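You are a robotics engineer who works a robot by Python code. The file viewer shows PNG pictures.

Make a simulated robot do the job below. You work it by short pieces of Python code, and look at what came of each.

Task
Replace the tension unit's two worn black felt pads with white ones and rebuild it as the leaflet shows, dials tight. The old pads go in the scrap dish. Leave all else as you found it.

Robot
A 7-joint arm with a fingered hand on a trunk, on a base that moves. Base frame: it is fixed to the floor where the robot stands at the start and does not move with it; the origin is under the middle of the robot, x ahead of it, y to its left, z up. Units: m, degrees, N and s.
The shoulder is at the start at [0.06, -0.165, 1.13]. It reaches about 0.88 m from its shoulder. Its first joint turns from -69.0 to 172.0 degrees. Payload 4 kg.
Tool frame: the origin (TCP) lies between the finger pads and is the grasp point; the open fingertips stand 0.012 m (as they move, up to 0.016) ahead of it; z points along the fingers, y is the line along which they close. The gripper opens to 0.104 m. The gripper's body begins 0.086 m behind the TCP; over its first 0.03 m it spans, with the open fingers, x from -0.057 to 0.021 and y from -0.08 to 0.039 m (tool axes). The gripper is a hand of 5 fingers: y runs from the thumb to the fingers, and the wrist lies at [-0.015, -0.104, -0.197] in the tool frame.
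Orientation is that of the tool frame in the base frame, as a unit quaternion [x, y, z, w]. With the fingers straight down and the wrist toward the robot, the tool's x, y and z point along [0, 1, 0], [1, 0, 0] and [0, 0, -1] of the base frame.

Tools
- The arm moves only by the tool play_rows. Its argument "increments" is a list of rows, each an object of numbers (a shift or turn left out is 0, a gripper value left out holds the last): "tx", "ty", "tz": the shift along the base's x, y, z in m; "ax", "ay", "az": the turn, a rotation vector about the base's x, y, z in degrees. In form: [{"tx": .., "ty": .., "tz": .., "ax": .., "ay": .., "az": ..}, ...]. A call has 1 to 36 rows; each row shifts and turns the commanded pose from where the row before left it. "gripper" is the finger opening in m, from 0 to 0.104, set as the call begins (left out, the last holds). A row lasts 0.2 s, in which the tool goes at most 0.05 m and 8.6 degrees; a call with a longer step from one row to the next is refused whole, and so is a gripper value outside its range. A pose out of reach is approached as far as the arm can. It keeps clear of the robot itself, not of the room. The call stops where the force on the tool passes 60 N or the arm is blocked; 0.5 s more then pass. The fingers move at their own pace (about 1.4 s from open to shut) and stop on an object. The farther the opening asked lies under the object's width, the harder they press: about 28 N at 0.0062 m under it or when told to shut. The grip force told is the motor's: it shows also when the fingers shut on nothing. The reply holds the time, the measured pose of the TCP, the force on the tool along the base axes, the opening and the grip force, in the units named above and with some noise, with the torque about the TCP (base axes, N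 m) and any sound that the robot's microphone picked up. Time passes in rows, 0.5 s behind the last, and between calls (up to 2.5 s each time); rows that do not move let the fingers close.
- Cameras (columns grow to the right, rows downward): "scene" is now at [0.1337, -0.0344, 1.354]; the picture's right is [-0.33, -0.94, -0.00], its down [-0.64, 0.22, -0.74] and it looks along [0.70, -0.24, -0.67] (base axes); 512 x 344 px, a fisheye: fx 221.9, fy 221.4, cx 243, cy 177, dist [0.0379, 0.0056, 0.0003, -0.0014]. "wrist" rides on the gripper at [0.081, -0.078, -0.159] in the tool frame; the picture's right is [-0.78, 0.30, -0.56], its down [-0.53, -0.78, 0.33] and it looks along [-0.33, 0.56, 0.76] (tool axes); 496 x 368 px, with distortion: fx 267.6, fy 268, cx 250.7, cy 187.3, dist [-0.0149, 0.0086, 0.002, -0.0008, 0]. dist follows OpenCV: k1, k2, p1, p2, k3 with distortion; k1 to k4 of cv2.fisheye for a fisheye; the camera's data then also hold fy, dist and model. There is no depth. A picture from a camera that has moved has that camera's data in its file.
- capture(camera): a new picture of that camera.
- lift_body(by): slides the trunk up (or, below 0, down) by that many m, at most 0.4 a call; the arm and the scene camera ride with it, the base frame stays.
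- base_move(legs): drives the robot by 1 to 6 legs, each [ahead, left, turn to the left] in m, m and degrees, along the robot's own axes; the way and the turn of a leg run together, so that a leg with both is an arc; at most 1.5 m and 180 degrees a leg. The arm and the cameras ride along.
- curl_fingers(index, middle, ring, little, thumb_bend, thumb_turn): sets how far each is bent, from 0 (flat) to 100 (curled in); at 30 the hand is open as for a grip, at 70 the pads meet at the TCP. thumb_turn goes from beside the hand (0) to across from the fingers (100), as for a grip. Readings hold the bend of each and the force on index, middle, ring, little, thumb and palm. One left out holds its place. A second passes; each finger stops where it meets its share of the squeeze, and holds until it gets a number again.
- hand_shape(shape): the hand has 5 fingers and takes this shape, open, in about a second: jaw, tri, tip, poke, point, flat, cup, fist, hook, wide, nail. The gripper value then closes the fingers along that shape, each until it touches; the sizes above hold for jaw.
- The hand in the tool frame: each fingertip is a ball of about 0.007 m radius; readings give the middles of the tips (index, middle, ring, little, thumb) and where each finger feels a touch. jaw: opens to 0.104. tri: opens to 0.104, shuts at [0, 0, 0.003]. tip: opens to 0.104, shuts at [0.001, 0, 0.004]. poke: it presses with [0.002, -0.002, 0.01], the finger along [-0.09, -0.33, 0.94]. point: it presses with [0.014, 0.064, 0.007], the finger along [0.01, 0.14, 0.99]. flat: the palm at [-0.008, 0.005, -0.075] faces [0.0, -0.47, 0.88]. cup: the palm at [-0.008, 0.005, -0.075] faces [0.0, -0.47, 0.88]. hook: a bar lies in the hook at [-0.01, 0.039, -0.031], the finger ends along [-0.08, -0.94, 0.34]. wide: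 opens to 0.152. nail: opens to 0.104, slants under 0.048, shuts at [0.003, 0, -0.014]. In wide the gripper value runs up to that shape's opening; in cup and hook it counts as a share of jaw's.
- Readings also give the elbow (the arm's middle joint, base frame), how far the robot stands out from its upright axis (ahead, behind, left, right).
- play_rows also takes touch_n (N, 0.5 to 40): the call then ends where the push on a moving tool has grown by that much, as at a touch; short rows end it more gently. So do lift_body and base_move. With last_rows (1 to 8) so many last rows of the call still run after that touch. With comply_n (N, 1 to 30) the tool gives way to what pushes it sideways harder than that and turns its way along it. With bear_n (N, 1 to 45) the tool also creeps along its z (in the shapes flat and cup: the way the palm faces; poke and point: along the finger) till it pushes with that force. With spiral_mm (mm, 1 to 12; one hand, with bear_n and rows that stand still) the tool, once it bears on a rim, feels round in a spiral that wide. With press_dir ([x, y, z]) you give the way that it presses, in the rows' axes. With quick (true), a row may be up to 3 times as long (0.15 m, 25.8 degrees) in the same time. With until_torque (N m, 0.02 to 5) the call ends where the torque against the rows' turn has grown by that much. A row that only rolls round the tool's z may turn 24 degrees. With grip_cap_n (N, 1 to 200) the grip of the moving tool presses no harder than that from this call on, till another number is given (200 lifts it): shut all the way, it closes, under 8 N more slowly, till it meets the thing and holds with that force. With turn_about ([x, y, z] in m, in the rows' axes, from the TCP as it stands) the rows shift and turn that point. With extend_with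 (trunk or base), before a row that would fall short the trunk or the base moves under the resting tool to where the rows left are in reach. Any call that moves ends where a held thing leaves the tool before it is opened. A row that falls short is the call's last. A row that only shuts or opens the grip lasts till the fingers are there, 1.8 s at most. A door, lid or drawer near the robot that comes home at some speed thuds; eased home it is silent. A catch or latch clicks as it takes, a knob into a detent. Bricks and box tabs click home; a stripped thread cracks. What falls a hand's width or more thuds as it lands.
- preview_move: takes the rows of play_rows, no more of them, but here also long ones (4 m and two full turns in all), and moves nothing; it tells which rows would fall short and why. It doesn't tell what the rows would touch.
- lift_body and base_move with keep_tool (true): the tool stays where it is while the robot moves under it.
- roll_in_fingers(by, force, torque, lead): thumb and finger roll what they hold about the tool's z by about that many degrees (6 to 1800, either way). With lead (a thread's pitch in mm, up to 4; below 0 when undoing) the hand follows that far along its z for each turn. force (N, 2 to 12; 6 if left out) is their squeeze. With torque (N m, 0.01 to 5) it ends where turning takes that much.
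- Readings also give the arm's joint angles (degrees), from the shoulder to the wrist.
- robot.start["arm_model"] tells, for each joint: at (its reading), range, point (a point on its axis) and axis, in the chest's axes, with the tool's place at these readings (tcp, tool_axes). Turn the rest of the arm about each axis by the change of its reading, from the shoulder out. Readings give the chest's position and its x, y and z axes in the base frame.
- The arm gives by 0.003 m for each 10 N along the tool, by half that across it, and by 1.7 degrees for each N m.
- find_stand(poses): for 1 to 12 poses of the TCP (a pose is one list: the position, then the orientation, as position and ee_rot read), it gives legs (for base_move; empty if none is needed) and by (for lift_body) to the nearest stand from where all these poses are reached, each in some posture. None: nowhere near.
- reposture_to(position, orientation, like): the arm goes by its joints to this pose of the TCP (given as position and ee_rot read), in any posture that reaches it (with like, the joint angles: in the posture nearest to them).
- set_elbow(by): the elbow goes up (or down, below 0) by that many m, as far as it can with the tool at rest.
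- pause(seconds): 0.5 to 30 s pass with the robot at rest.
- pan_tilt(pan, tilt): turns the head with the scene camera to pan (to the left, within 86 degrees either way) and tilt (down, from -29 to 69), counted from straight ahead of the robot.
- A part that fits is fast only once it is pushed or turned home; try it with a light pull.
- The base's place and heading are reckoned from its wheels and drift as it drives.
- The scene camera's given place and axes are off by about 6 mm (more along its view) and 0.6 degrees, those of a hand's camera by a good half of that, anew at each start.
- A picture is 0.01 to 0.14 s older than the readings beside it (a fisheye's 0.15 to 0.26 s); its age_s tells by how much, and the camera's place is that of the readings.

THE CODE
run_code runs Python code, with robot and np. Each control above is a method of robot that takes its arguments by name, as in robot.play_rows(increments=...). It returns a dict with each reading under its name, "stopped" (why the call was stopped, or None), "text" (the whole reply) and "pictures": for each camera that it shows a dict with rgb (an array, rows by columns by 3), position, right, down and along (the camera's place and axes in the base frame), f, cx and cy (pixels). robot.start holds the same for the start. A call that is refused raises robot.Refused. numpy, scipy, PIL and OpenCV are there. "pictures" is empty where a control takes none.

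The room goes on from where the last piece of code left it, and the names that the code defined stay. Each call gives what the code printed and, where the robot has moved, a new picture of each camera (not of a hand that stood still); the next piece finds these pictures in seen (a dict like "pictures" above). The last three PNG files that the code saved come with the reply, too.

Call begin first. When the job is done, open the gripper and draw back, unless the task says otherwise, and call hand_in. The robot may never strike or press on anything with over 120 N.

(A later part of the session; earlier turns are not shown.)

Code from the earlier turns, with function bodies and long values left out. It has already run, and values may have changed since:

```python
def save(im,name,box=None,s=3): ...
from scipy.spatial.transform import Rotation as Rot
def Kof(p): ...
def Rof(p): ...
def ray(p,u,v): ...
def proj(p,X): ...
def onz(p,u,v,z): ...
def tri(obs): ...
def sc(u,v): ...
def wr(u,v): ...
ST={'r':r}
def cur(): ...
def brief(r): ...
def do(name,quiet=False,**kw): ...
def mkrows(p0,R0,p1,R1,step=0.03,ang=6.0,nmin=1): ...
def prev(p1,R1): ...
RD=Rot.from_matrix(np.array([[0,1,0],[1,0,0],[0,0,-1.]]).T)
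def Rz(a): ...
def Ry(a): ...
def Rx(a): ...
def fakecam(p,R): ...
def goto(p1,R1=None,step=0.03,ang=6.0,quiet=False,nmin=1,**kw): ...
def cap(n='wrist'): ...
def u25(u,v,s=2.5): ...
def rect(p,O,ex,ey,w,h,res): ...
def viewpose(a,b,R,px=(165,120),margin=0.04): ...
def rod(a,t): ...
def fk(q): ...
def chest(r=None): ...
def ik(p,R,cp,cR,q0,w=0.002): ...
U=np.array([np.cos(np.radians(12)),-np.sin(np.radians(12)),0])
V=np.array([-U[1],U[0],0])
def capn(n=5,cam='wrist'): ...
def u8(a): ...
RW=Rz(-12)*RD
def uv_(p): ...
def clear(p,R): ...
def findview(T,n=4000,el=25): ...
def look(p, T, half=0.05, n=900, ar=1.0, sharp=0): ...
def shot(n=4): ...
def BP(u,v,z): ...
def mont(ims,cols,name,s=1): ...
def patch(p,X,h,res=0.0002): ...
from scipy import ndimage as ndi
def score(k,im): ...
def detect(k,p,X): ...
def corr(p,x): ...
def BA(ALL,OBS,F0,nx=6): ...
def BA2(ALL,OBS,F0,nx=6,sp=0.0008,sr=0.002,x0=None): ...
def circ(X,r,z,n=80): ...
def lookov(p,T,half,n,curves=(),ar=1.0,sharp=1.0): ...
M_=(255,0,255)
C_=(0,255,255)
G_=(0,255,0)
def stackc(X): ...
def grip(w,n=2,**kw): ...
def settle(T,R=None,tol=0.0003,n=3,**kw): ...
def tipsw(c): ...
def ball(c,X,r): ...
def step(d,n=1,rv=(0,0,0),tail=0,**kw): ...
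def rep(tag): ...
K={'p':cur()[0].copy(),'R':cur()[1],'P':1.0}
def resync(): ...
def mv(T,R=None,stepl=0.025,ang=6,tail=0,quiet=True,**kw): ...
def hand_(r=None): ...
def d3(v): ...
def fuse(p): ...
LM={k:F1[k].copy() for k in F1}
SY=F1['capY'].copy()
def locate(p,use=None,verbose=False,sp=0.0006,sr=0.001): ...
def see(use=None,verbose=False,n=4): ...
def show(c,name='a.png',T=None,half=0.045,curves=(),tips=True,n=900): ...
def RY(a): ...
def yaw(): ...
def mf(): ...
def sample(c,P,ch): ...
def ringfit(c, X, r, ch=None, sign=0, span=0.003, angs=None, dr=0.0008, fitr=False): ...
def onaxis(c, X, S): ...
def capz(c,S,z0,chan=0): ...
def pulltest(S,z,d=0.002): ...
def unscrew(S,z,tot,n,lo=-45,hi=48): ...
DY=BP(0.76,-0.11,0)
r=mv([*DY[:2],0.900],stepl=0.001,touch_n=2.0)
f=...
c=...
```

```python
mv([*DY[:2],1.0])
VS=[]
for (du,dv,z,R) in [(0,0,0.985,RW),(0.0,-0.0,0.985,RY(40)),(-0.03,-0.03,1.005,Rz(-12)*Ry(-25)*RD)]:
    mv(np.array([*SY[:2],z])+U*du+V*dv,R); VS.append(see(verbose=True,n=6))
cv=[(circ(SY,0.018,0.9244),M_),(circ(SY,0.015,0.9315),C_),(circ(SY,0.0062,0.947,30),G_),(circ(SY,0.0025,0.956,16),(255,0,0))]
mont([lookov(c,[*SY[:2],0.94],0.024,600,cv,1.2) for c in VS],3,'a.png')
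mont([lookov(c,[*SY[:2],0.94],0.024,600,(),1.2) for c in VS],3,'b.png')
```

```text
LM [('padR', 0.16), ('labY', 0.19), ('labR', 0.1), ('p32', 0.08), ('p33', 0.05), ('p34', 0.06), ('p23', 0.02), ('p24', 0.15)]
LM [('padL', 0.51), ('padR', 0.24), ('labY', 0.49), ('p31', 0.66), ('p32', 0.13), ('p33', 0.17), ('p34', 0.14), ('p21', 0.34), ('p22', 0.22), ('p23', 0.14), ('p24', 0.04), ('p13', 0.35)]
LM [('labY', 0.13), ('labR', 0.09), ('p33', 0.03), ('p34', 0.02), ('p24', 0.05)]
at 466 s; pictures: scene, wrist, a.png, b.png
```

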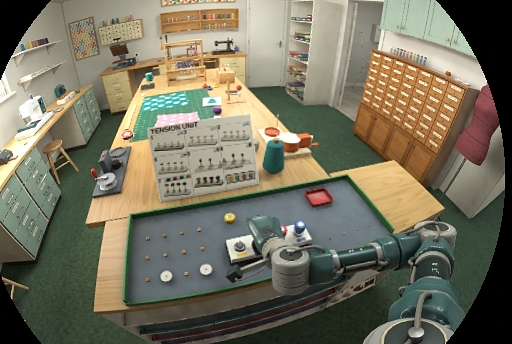

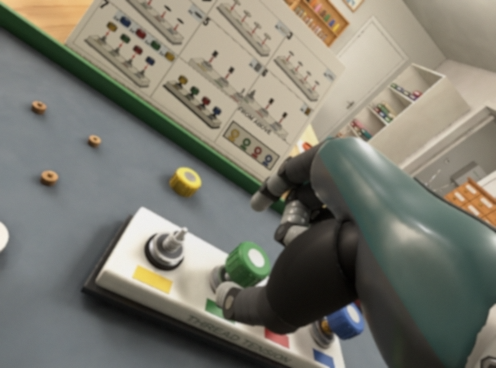

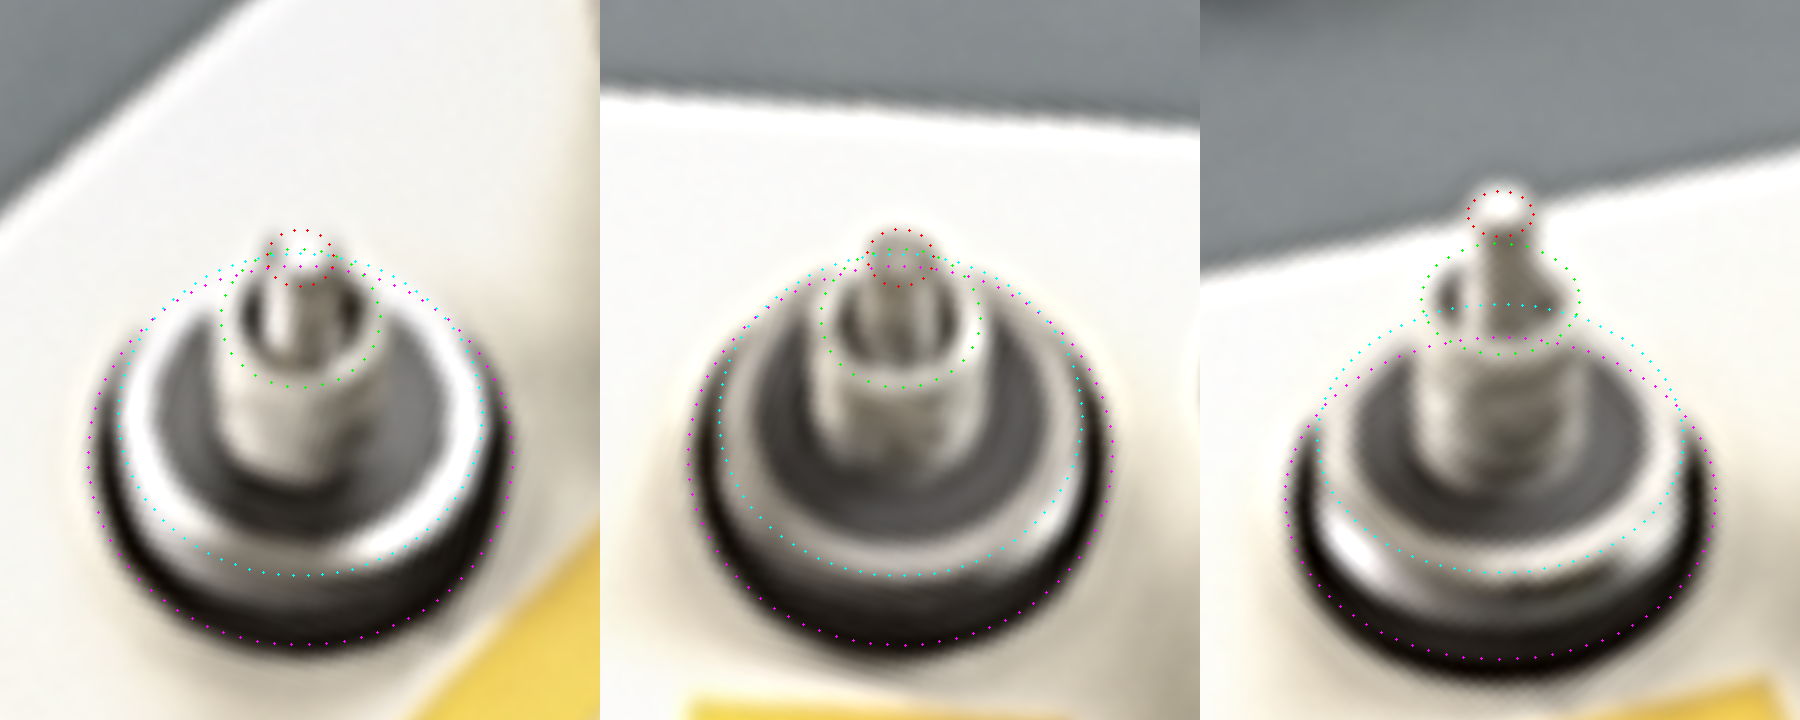

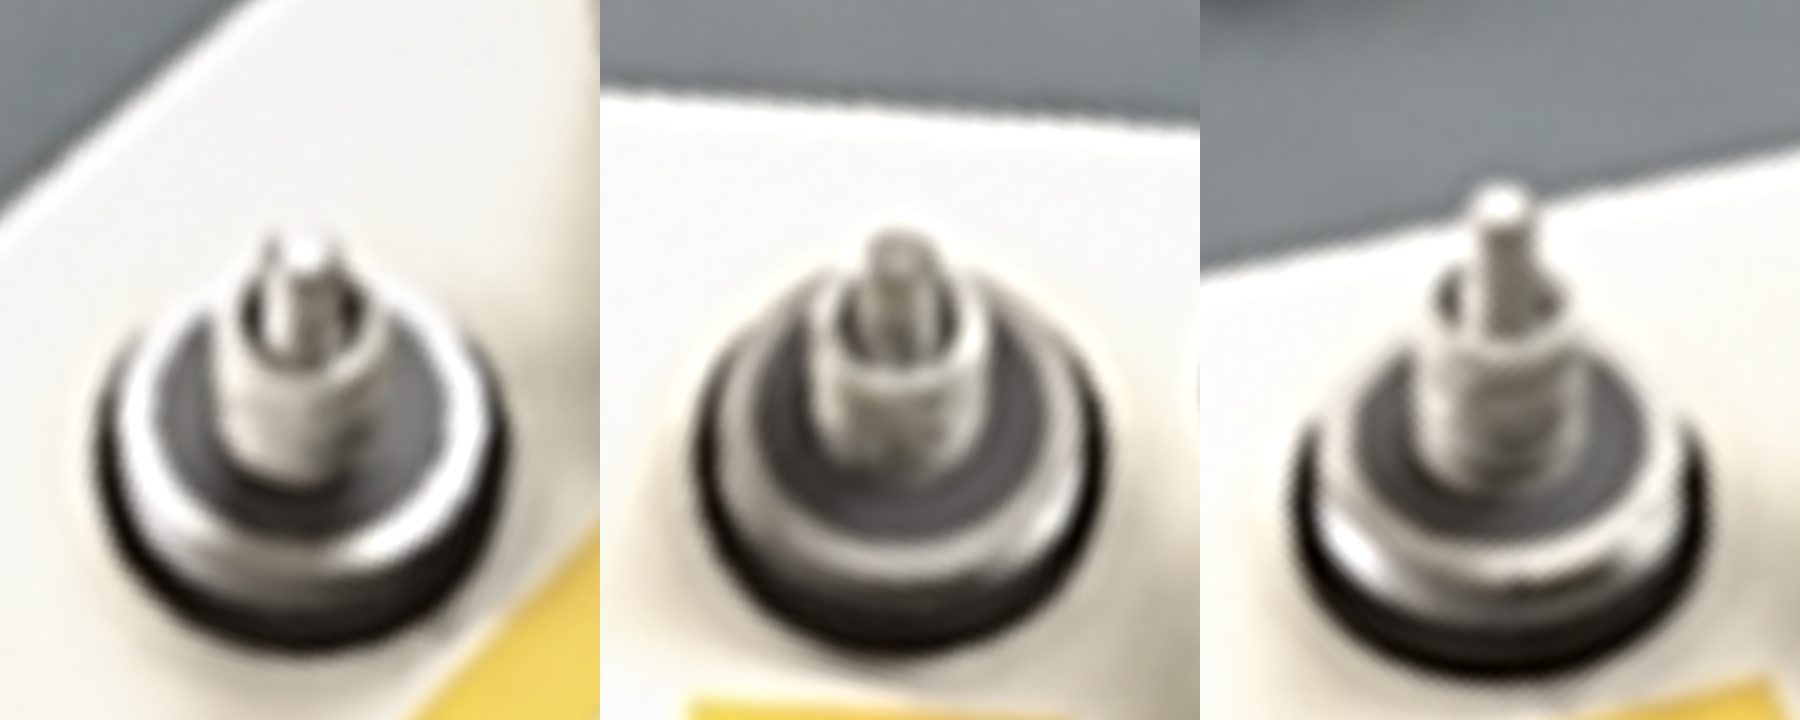

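```python
mv([*SY[:2],1.0],RW); grip(0.03,4); see()
mv([*SY[:2],0.975]); see()
mv([*SY[:2],0.9462],stepl=0.007); c=see(verbose=True); print(d3(c['Tp']-SY)); im0=show(c,None,half=0.03,n=600)
grip(0.006,10,grip_cap_n=3); hand_()
c=see(); hand_(); mont([im0,show(c,None,half=0.03,n=600)],2,'a.png')
```

```text
LM [('labR', 0.04), ('p33', 0.1), ('p34', 0.07), ('p23', 0.03), ('p24', 0.17)]
[ -0.1   0.6 -23.9]
w 0.0082 g 3.2 ff [2.6, 0.0, 0.0, 0.1, 2.6, 0.0] tips [[0.3, 11.5, 3.8], [0.2, -12.6, 4.0]] F [-0.5, 0.4, 0.9] T [0.02, -0.02, -0.02]
    mean force [0.06, -0.12, 0.25]
    touch [[0.0013, 0.0059, 0.0036], None, None, None, [0.0003, -0.0071, 0.0027]]
    joints allow a turn about the tool's z of [100.0, -230.0]
w 0.0082 g 3.0 ff [2.7, 0.0, 0.1, 0.0, 2.5, 0.0] tips [[0.3, 11.5, 3.8], [0.2, -12.6, 4.0]] F [0.8, 0.6, 0.6] T [0.0, -0.01, -0.03]
    mean force [-0.2, -0.48, 1.13]
    touch [[0.0007, 0.0055, 0.0036], None, None, None, [0.0003, -0.0074, 0.0029]]
at 477 s; pictures: scene, wrist, a.png
```

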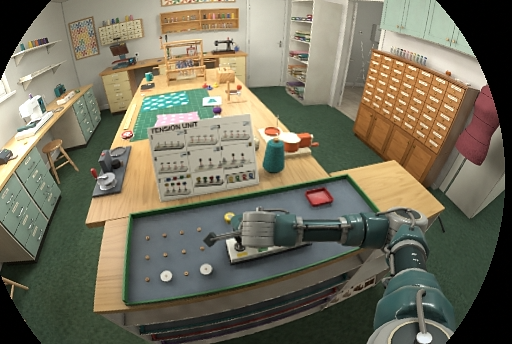

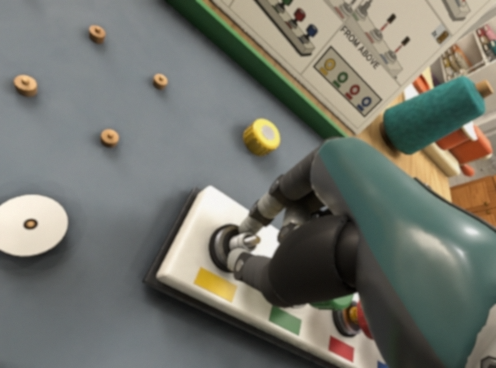

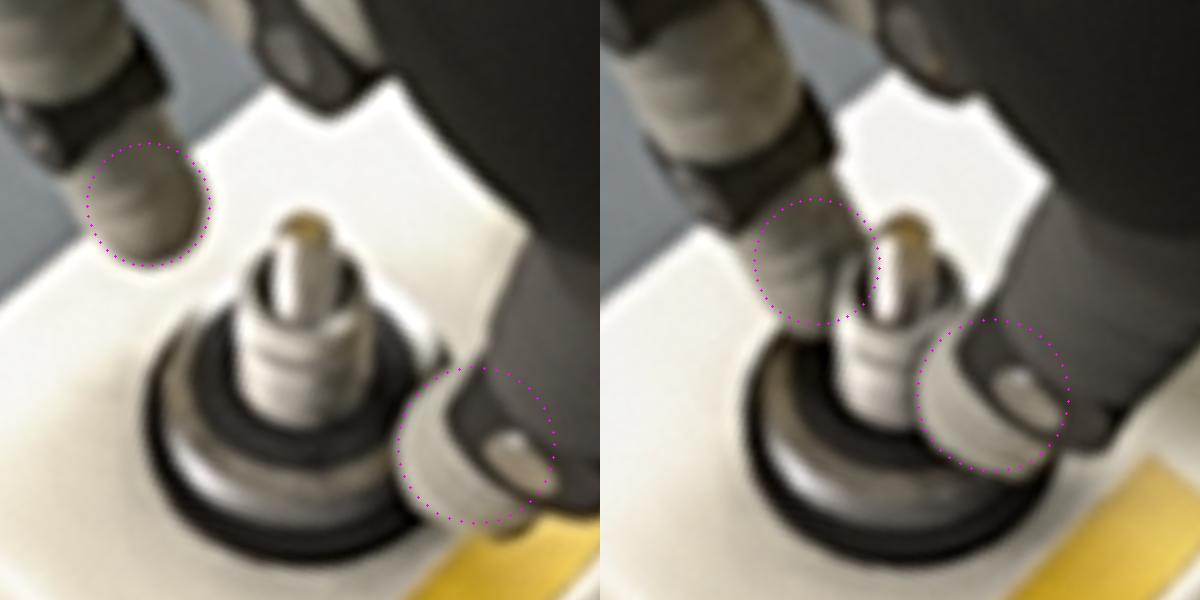

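```python
ims=[]
for z in (0.953,0.965,0.985):
    mv([*SY[:2],z],stepl=0.003); c=see(); hand_(); ims.append(show(c,None,half=0.03,n=600))
mont(ims,3,'a.png')
```

```text
w 0.0084 g 3.1 ff [2.4, 0.1, 0.0, 0.0, 2.5, 0.1] tips [[0.3, 11.5, 3.8], [0.7, -12.8, 3.0]] F [-0.5, 0.0, 0.1] T [0.0, 0.01, 0.01]
    mean force [0.07, 0.19, -0.03]
    touch [[0.0009, 0.0059, 0.0037], None, None, None, [0.0011, -0.0077, 0.0025]]
w 0.0083 g 3.2 ff [2.5, 0.0, 0.0, 0.0, 2.4, 0.0] tips [[0.9, 12.0, 3.4], [0.0, -13.1, 2.8]] F [-0.6, -0.1, 0.4] T [0.0, 0.02, -0.01]
    mean force [0.0, -0.22, -0.11]
    touch [[0.0011, 0.0067, 0.0036], None, None, None, [0.0005, -0.0053, 0.0035]]
w 0.0083 g 2.9 ff [2.4, 0.0, 0.0, 0.0, 2.4, 0.0] tips [[0.9, 12.0, 3.4], [0.0, -13.1, 2.8]] F [0.7, -0.2, 0.2] T [0.0, 0.0, 0.02]
    mean force [-0.25, -0.02, -0.2]
    touch [[0.0004, 0.0065, 0.0043], None, None, None, [-0.0003, -0.0056, 0.0026]]
at 482 s; pictures: scene, wrist, a.png
```

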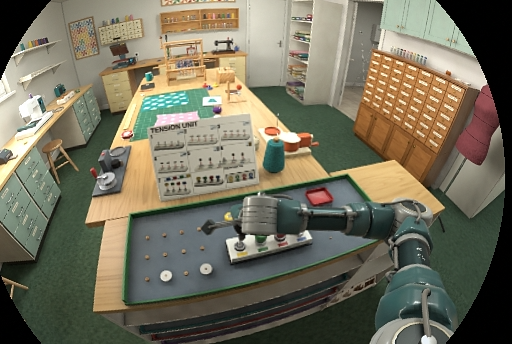

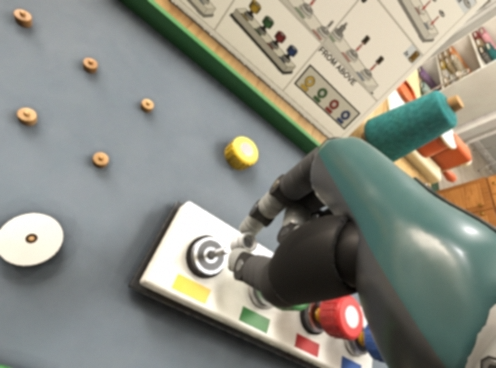

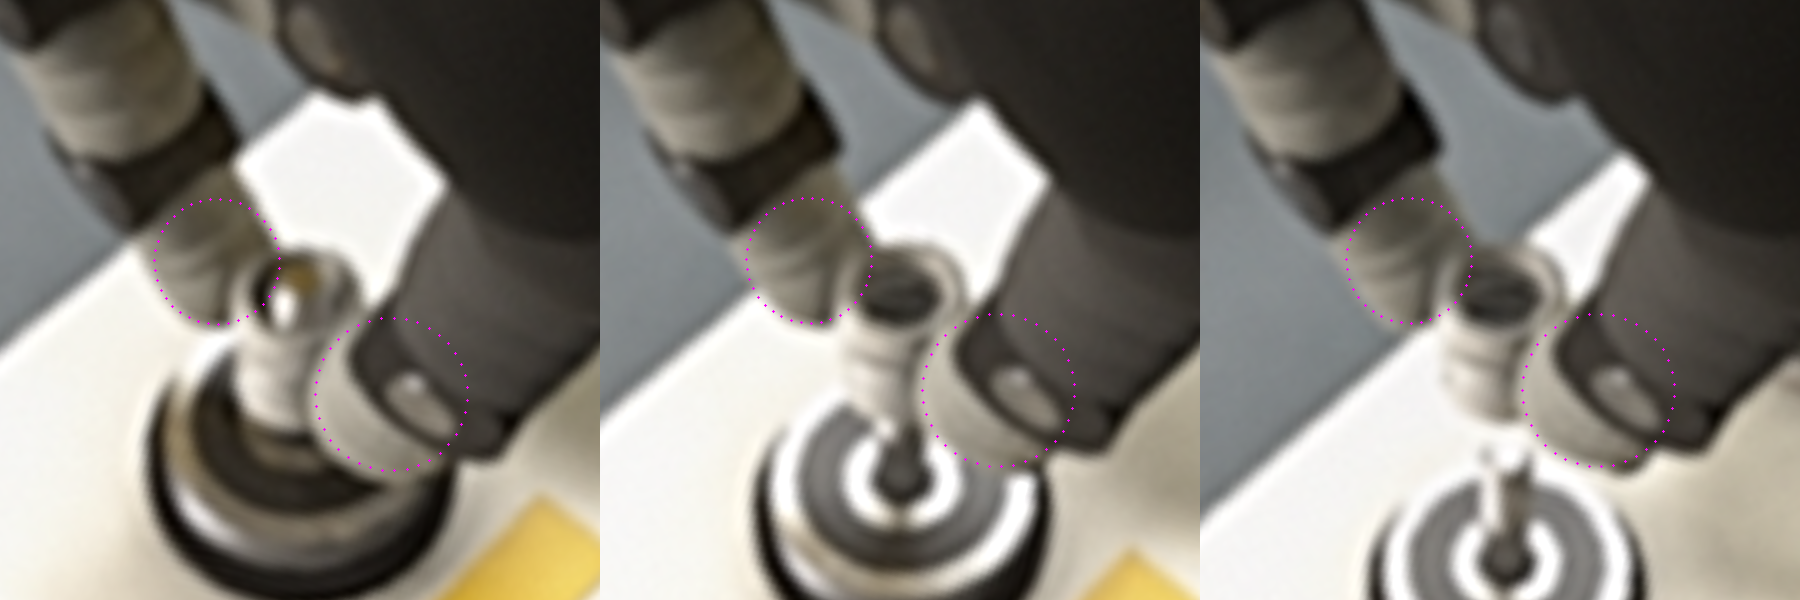

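```python
P2=LM['pin2'].copy()
mv([*SY[:2],1.005]); mv([*P2[:2],1.005]); mv([*P2[:2],0.94],stepl=0.015); c1=see(verbose=True)
mv([*P2[:2],0.922],stepl=0.006); c=see(verbose=True); print(d3(c['Tp']-P2)); hand_()
def heldcv(c,r,dz,off=(0,0),col=G_,n=30): 
    X=c['Tp']+c['TR'].apply([off[0],off[1],-dz]); return (circ(X,r,X[2],n),col)
mont([show(x,None,half=0.035,n=700,tips=False,T=x['Tp']-[0,0,0.015],curves=[heldcv(x,0.0062,0.0012),heldcv(x,0.0062,-0.0148),(circ(P2,0.003,0.8865,16),C_),(circ(P2,0.003,0.8945,16),C_)]) for x in (c1,c)],2,'a.png')
```

```text
LM [('pin1', 0.07), ('pin2', 0.05)]
LM [('pin1', 0.06), ('pin2', 0.08)]
[ 0.9 -1.  31.2]
w 0.0083 g 2.8 ff [2.4, 0.0, 0.1, 0.0, 2.4, 0.1] tips [[0.9, 12.0, 3.4], [0.0, -13.1, 2.8]] F [0.0, -0.4, 0.4] T [0.0, -0.04, -0.04]
    mean force [-0.09, 0.2, 0.0]
    touch [[0.001, 0.0051, 0.004], None, None, None, [0.0002, -0.0061, 0.0035]]
at 490 s; pictures: scene, wrist, a.png
```

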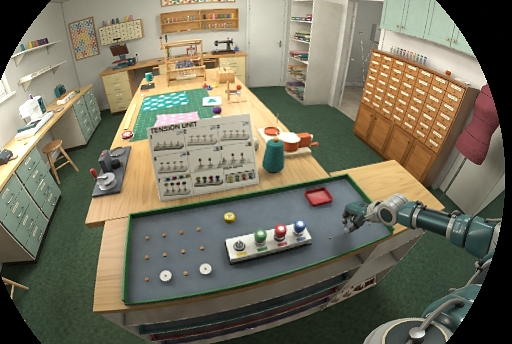

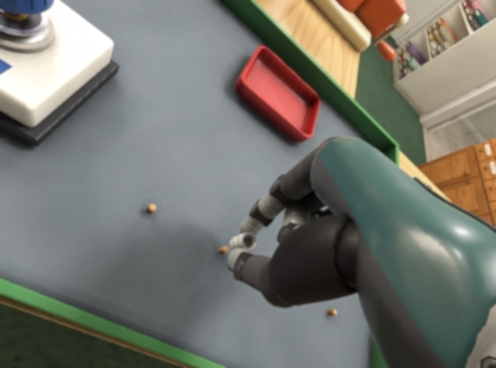

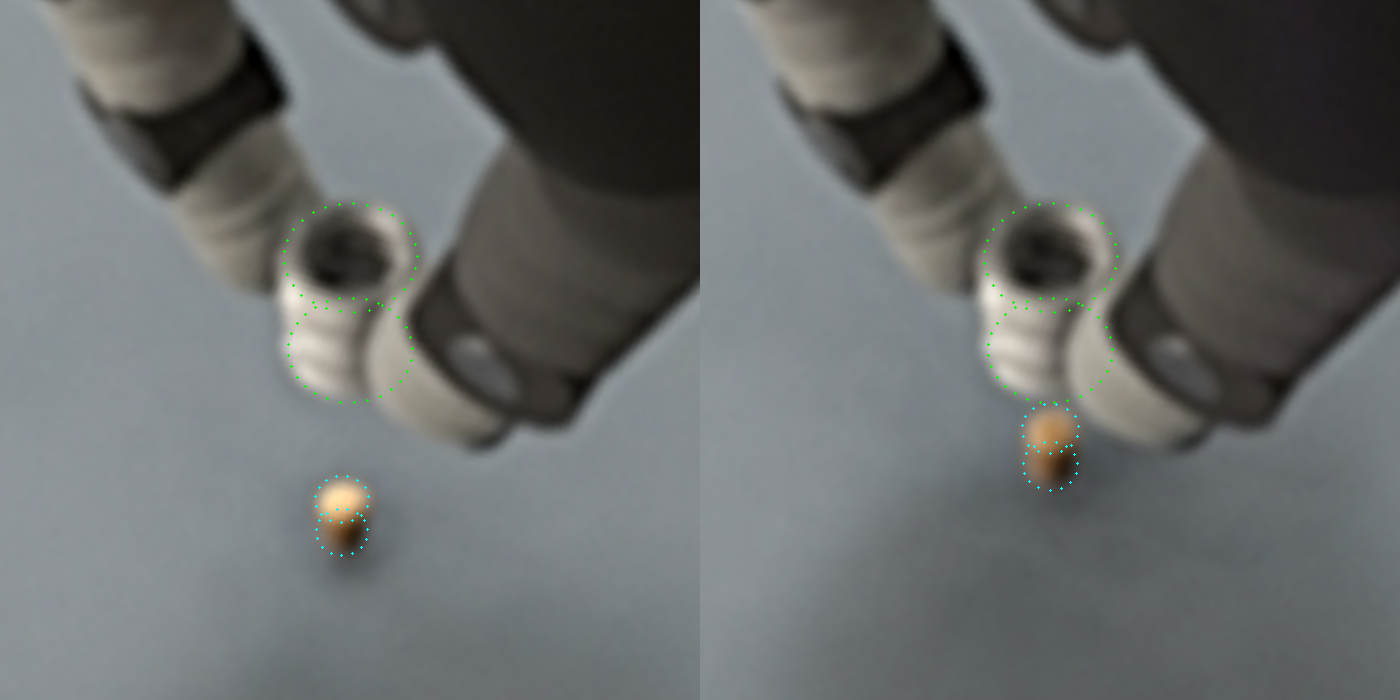

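```python
def lower(S,z0,z1,dz=0.001,fmax=0.7,verbose=True):
    # go down in short calls and read the mean force at rest after each
    z=z0; out=None
    while z>z1+1e-6:
        z=max(z1,z-dz); r=mv([*S[:2],z],tail=4); f=np.array(r.get('mean force',r['contact_force']))
        if f[2]>fmax: f=mf()
        if verbose: print('  z',round(z,4),f)
        if f[2]>fmax or np.hypot(f[0],f[1])>3: return z,True
    return z,False
mv([*P2[:2],0.912],stepl=0.004)
z,hit=lower(P2,0.912,0.899,0.0015)
c=see(); hand_(); show(c,half=0.03,n=700,tips=False);
```

```text
z 0.9105 [ 0.14 -0.27 -0.13]
  z 0.909 [0.01 0.06 0.03]
  z 0.9075 [-0.1   0.15 -0.22]
  z 0.906 [ 0.3  -0.14  0.07]
  z 0.9045 [ 0.16 -0.13 -0.14]
  z 0.903 [ 0.15  0.06 -0.3 ]
  z 0.9015 [-0.25  0.15  0.36]
  z 0.9 [-0.04  0.13  1.98]
w 0.0084 g 2.9 ff [2.6, 0.0, 0.0, 0.1, 2.7, 0.1] tips [[0.8, 10.3, 4.0], [-0.1, -13.0, 2.6]] F [0.3, 0.0, 1.1] T [-0.02, 0.0, 0.01]
    mean force [0.06, 0.38, 1.39]
    touch [[0.0006, 0.0061, 0.0043], None, None, None, [0.0, -0.0059, 0.0028]]
at 502 s; pictures: scene, wrist, a.png
```

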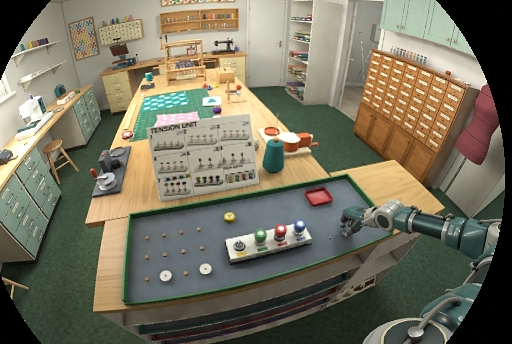

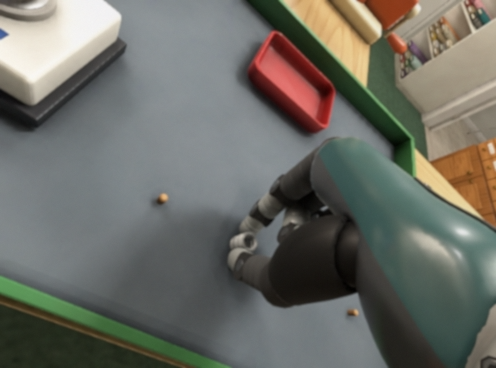

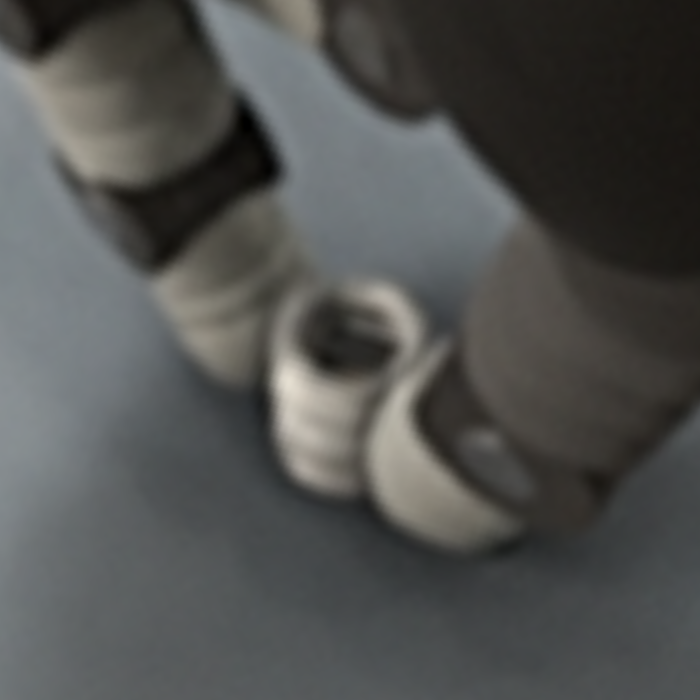

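```python
mv([*P2[:2],0.901]); grip(0.03,5); mv([*P2[:2],0.93],stepl=0.007); c=see(); imS=show(c,None,T=[*P2[:2],0.895],half=0.03,n=600,tips=False)
mv([*P2[:2],1.005]); mv([*SY[:2],1.005]); grip(0.046,3); mv([*SY[:2],0.975]); c=see()
cv=[(circ(SY,0.018,0.9244),M_),(circ(SY,0.015,0.9315),C_)]
imA=show(c,None,T=[*SY[:2],0.935],half=0.03,n=600,tips=False,curves=cv)
mv([*SY[:2],0.95],stepl=0.008); see(); mv([*SY[:2],0.935],stepl=0.005); c=see(verbose=True); print(d3(c['Tp']-SY),c['Tp'][2]); hand_()
mont([imS,imA,show(c,None,T=[*SY[:2],0.935],half=0.04,n=600,curves=cv)],3,'a.png')
```

```text
LM [('labR', 0.04), ('p33', 0.11), ('p34', 0.14), ('p23', 0.04), ('p24', 0.24)]
[ -0.8   0.7 -34.3] 0.9350829156142045
w 0.0441 g 0.0 ff [0.0, 0.0, 0.1, 0.1, 0.0, 0.0] tips [[0.4, 30.3, 4.2], [0.6, -30.6, 2.6]] F [0.2, 0.7, 0.2] T [-0.01, 0.01, 0.02]
    mean force [-0.17, 0.02, 0.36]
at 518 s; pictures: scene, wrist, a.png
```

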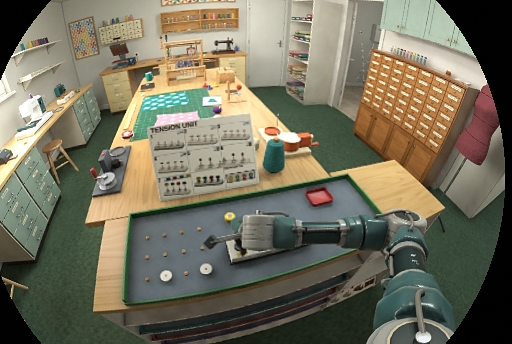

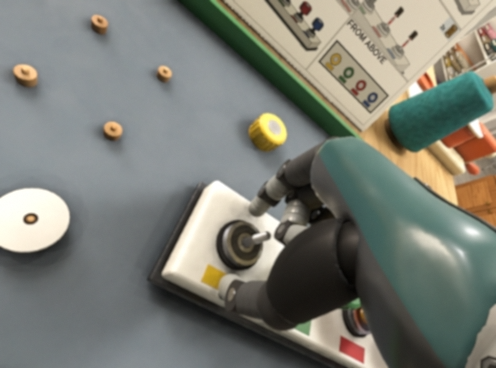

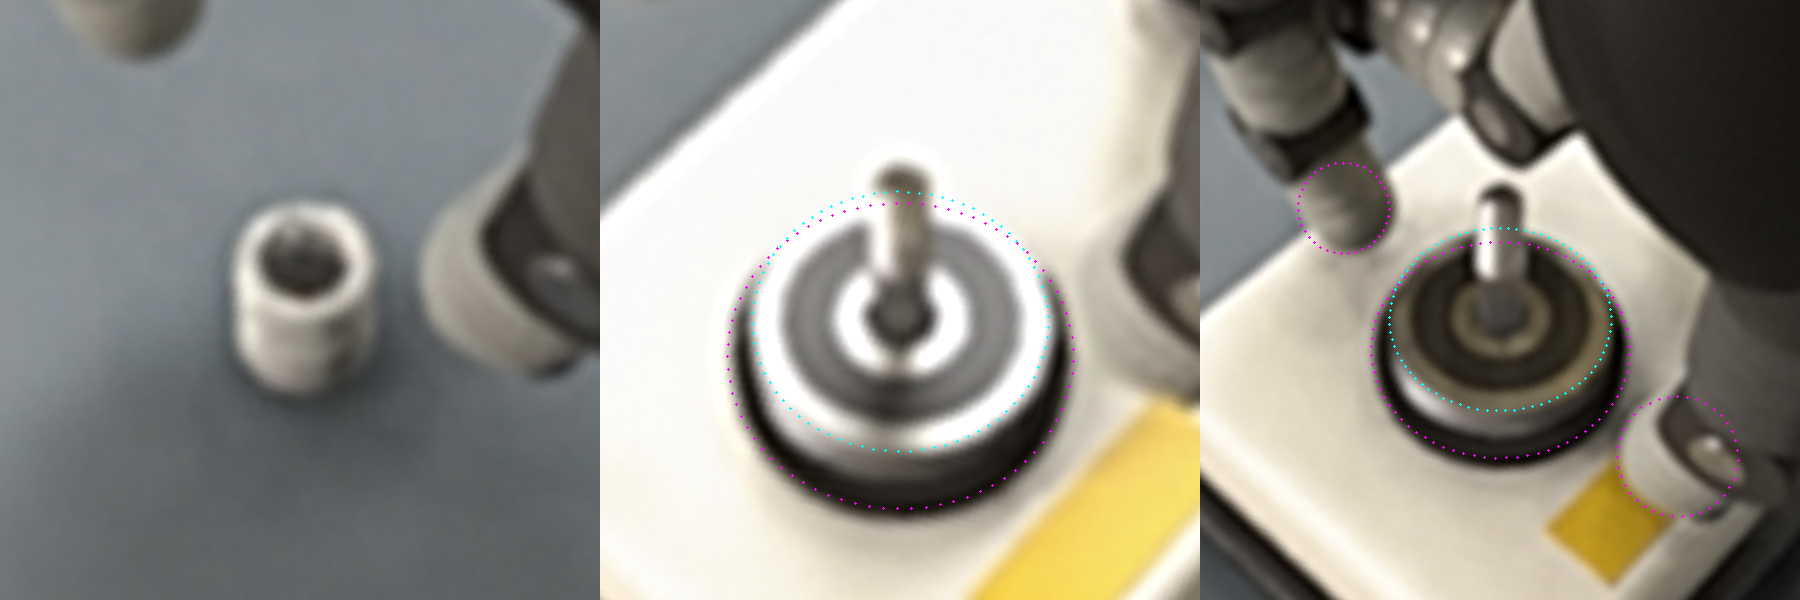

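```python
mv([*SY[:2],0.9345])
grip(0.02,10,grip_cap_n=3); hand_()
ims=[]; c=see(); hand_(); print(c['Tp'][2]); ims.append(show(c,None,half=0.03,n=600,tips=False))
for z in (0.938,0.944):
    mv([*SY[:2],z],stepl=0.002); c=see(); hand_(); ims.append(show(c,None,half=0.03,n=600,tips=False))
mont(ims,3,'a.png')
```

```text
w 0.0229 g 2.7 ff [4.5, 0.1, 0.1, 0.0, 2.7, 0.0] tips [[-0.7, 18.2, 3.6], [0.6, -21.1, 2.6]] F [1.5, -0.7, 1.3] T [-0.03, 0.0, -0.01]
    mean force [0.88, -0.01, 0.69]
    touch [[0.0003, 0.0143, 0.0053], None, None, None, [-0.0002, -0.0137, 0.0031]]
    joints allow a turn about the tool's z of [100.0, -230.0]
w 0.0229 g 3.5 ff [4.4, 0.0, 0.1, 0.1, 2.7, 0.1] tips [[-0.7, 18.2, 3.6], [0.6, -21.1, 2.6]] F [1.0, -0.9, 1.0] T [0.01, -0.03, 0.0]
    mean force [1.14, -0.52, 1.25]
    touch [[0.0001, 0.0136, 0.0061], None, None, None, [0.0006, -0.0148, 0.003]]
0.9349174490798026
w 0.0229 g 3.0 ff [3.0, 0.0, 0.1, 0.1, 3.1, 0.0] tips [[-0.7, 18.2, 3.6], [0.6, -21.1, 2.6]] F [-0.1, 0.6, 0.3] T [-0.02, 0.01, 0.0]
    mean force [0.35, -0.02, 0.08]
    touch [[0.0004, 0.013, 0.0025], None, None, None, [0.0007, -0.0154, 0.0027]]
w 0.0233 g 2.9 ff [2.9, 0.0, 0.0, 0.0, 3.3, 0.0] tips [[-0.7, 18.2, 3.6], [0.6, -21.1, 2.6]] F [-0.1, 0.0, 0.5] T [0.02, -0.02, -0.03]
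    mean force [-0.54, -0.07, -0.19]
    touch [[0.0014, 0.0129, 0.0019], None, None, None, [-0.0008, -0.0149, 0.0028]]
at 525 s; pictures: scene, wrist, a.png
```

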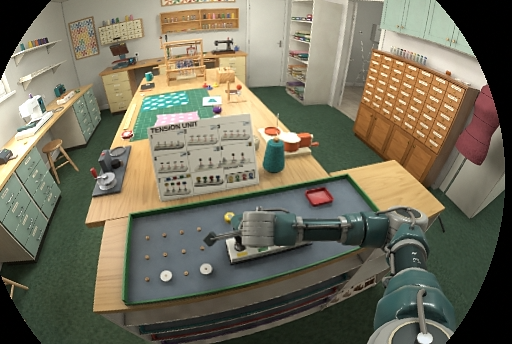

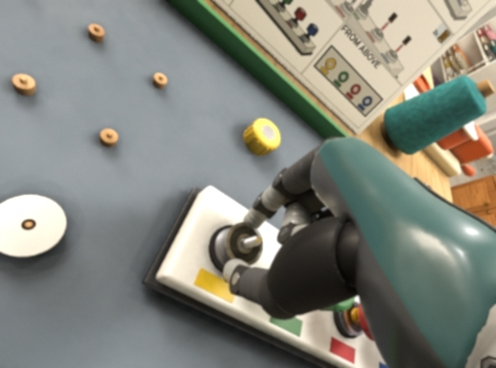

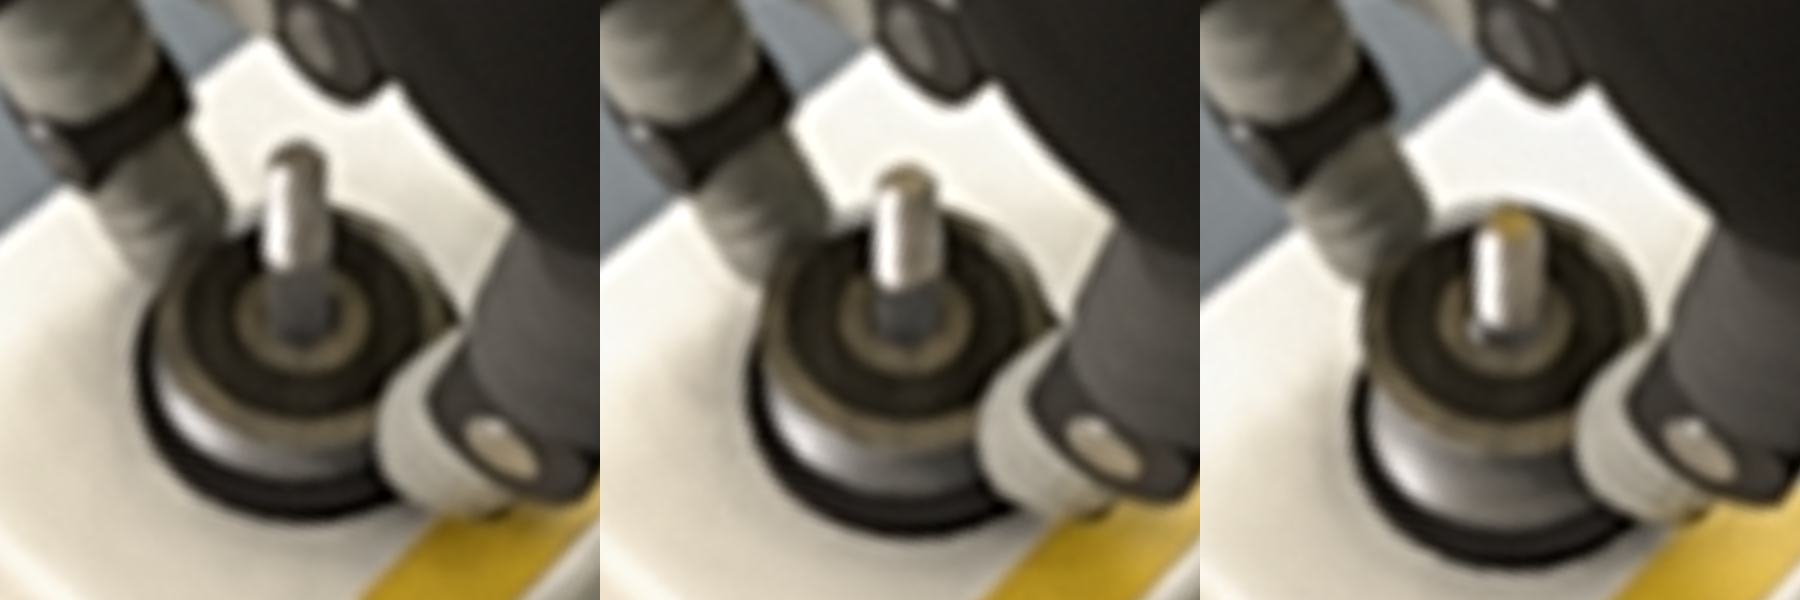

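```python
ims=[]
for z in (0.956,0.968):
    mv([*SY[:2],z],stepl=0.002); c=see(); hand_(); ims.append(show(c,None,half=0.03,n=600,tips=False,curves=[heldcv(c,0.0145,-0.0033,n=50),heldcv(c,0.0033,-0.0033,n=16)]))
PA=LM['p24'].copy()
mv([*SY[:2],0.98],stepl=0.006); mv([*PA[:2],0.98],stepl=0.015); mv([*PA[:2],0.94],stepl=0.01); c=see(verbose=True); hand_(); print(d3(c['Tp']-PA))
ims.append(show(c,None,half=0.03,n=600,tips=False,curves=[heldcv(c,0.0145,-0.0033,n=50),heldcv(c,0.0033,-0.0033,n=16),(circ(PA,0.006,0.895,24),C_)]))
mont(ims,3,'a.png')
```

```text
STOP: stopped in row 7: the held thing left the tool; the commanded pose is now the measured one
  off by [-0.2  0.1  0.5]
w 0.0166 g 0.0 ff [0.0, 0.0, 0.1, 0.1, 0.1, 0.0] tips [[-0.5, 17.6, 4.6], [0.2, -17.4, 3.3]] F [-0.6, 0.8, 0.3] T [-0.01, 0.02, 0.0]
    mean force [0.19, -0.17, -0.23]
w 0.0166 g 0.1 ff [0.0, 0.0, 0.0, 0.0, 0.0, 0.0] tips [[-0.5, 17.6, 4.6], [0.2, -17.4, 3.3]] F [0.3, -0.1, 0.1] T [-0.01, 0.01, 0.02]
    mean force [-0.18, 0.08, 0.33]
LM [('p31', 0.08), ('p32', 0.23), ('p33', 0.06), ('p34', 0.23), ('p22', 0.09), ('p23', 0.1), ('p24', 0.14), ('p13', 0.11)]
w 0.0166 g 0.0 ff [0.0, 0.0, 0.0, 0.1, 0.0, 0.0] tips [[-0.5, 17.6, 4.6], [0.2, -17.4, 3.3]] F [-0.4, 0.3, 0.0] T [-0.01, -0.02, 0.02]
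    mean force [-0.01, 0.11, -0.32]
[-0.7  1.3 47.2]
at 535 s; pictures: scene, wrist, a.png
```

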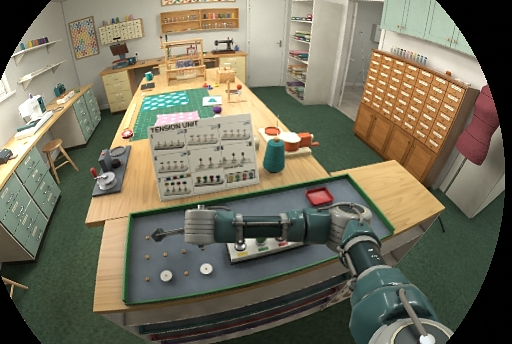

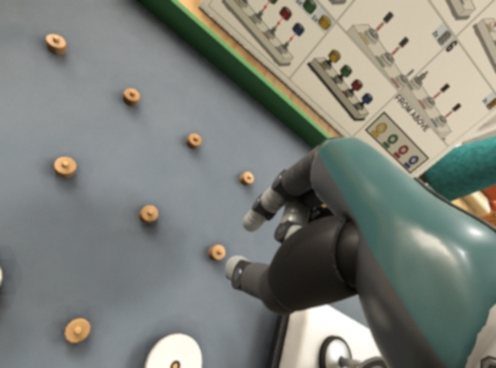

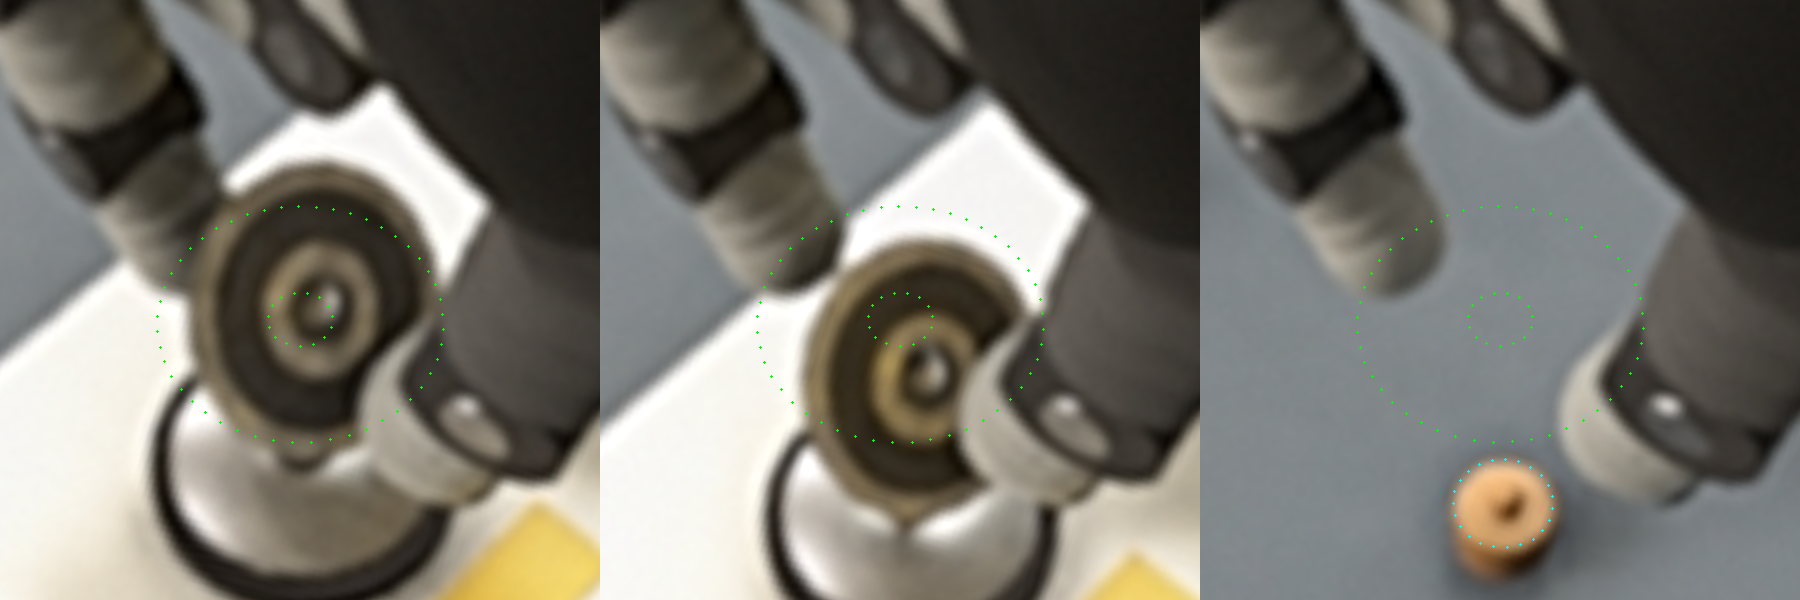

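```python
mv([*PA[:2],1.0]); grip(0.056,3)
VS=[]
for (du,dv,z,R) in [(0,0,0.995,RW),(0.0,-0.0,0.995,RY(45)),(-0.03,-0.03,1.005,Rz(-12)*Ry(-25)*RD)]:
    mv(np.array([*SY[:2],z])+U*du+V*dv,R); VS.append(see(verbose=True,n=6))
mont([lookov(c,[*SY[:2],0.945],0.028,600,[(circ(SY,0.0025,0.956,16),(255,0,0))],1.2) for c in VS],3,'a.png')
```

```text
LM [('padR', 0.12), ('labY', 0.12), ('labR', 0.02), ('p32', 0.11), ('p33', 0.1), ('p34', 0.03), ('p23', 0.06), ('p24', 0.16)]
LM [('padL', 0.41), ('padR', 0.25), ('labY', 0.35), ('p31', 0.72), ('p32', 0.16), ('p33', 0.19), ('p34', 0.23), ('p21', 0.36), ('p22', 0.1), ('p23', 0.1), ('p24', 0.03), ('p13', 0.34)]
LM [('labY', 0.6), ('labR', 0.38), ('p33', 0.15), ('p34', 0.08), ('p24', 0.16)]
at 545 s; pictures: scene, wrist, a.png
```

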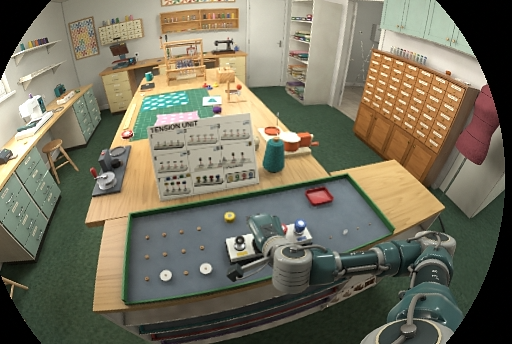

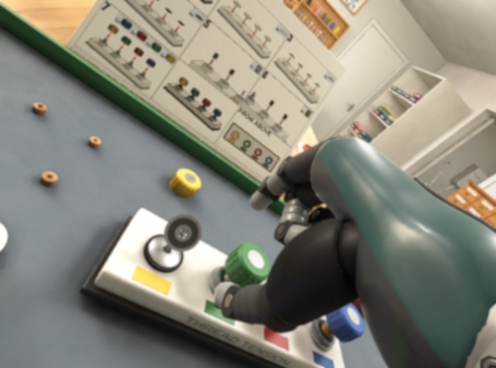

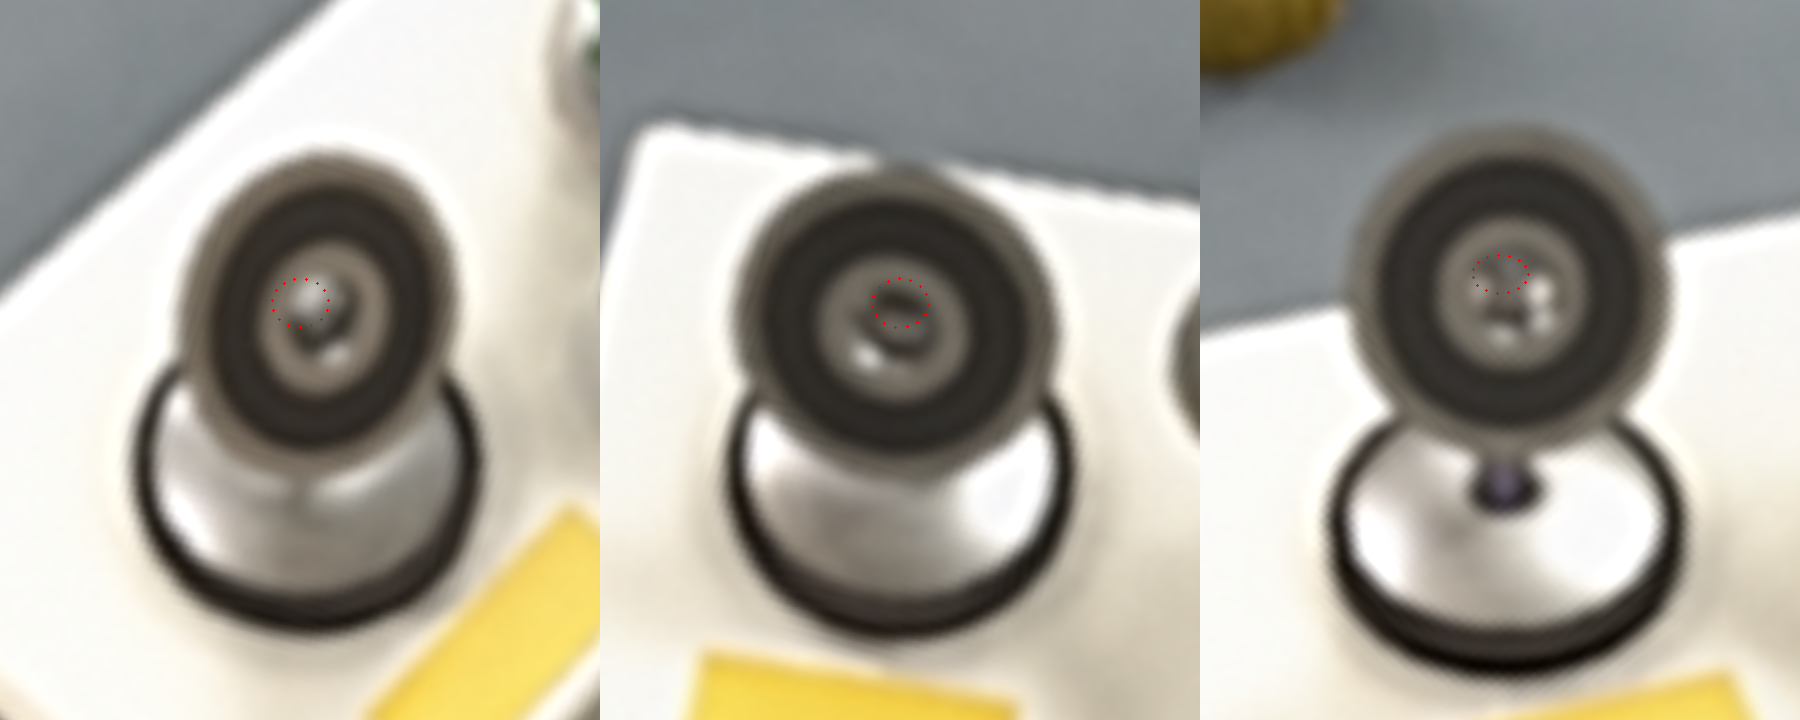

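```python
from scipy.optimize import minimize
def circ3(C,nv,r,n=60,t=None):
    nv=nv/np.linalg.norm(nv); a=np.cross(V,nv);a/=np.linalg.norm(a);b=np.cross(nv,a)
    t=np.linspace(0,2*np.pi,n,endpoint=False) if t is None else t
    return C+r*(np.cos(t)[:,None]*a+np.sin(t)[:,None]*b)
def nvec(tu,tv): return Rot.from_rotvec(np.radians(V*tu-U*tv)).apply([0,0,1.])   # tu: normal leans to +u, tv: to +v
def fit3(cs,C0,t0,rings,dr=0.0008,fixz=False,fitr=False):
    cos_=[ndi.spline_filter(np.asarray(c['rgb'],float).mean(-1)) for c in cs]
    def f(x):
        C=C0+U*x[0]/1000+V*x[1]/1000+np.array([0,0,0 if fixz else x[2]/1000]); nv=nvec(t0[0]+x[3]*4,t0[1]+x[4]*4); s=0
        for c,co in zip(cs,cos_):
            for j,(r,sg,w) in enumerate(rings):
                if fitr: r=r+x[5+j]/1000
                a=proj(c,circ3(C,nv,r+dr));b=proj(c,circ3(C,nv,r-dr))
                g=ndi.map_coordinates(co,a.T[::-1],order=3,prefilter=False)-ndi.map_coordinates(co,b.T[::-1],order=3,prefilter=False)
                g=np.abs(g) if sg==0 else sg*g
                s+=w*np.mean(np.sign(g)*(np.sqrt(np.abs(g)+4)-2))
        return -s
    nx=5+(len(rings) if fitr else 0); x=np.zeros(nx)
    for k in (1.0,0.4):
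        s=minimize(f,x,method='Nelder-Mead',options=dict(xatol=0.02,fatol=1e-4,maxiter=900,initial_simplex=np.r_[[x],x+k*np.eye(nx)])); x=s.x
    C=C0+U*x[0]/1000+V*x[1]/1000+np.array([0,0,0 if fixz else x[2]/1000])
    return C,(t0[0]+x[3]*4,t0[1]+x[4]*4),-s.fun,[r[0]+x[5+j]/1000 for j,r in enumerate(rings)] if fitr else None
DR=[(0.0117,1,1),(0.0067,-1,0.7)]
C,t,s,rr=fit3(VS,np.array([*SY[:2],0.955])-U*0.001,(-45,0),DR,fitr=True); print(d3(C-SY),C[2],t,s,rr)
nv=nvec(*t)
mont([lookov(c,[*SY[:2],0.945],0.028,600,[(circ3(C,nv,rr[0]),G_),(circ3(C,nv,rr[1]),G_),(circ3(C,nv,0.0145),M_),(circ3(C,nv,0.0035,16),M_)],1.2) for c in VS],3,'a.png')
```

```text
[ -2.8  -0.  -13. ] 0.9564426245228501 (np.float64(-47.942250262977225), np.float64(3.9440606945011365)) 27.34783731385584 [np.float64(0.01461755151878543), np.float64(0.006619703660169852)]
at 545 s; pictures: a.png
```

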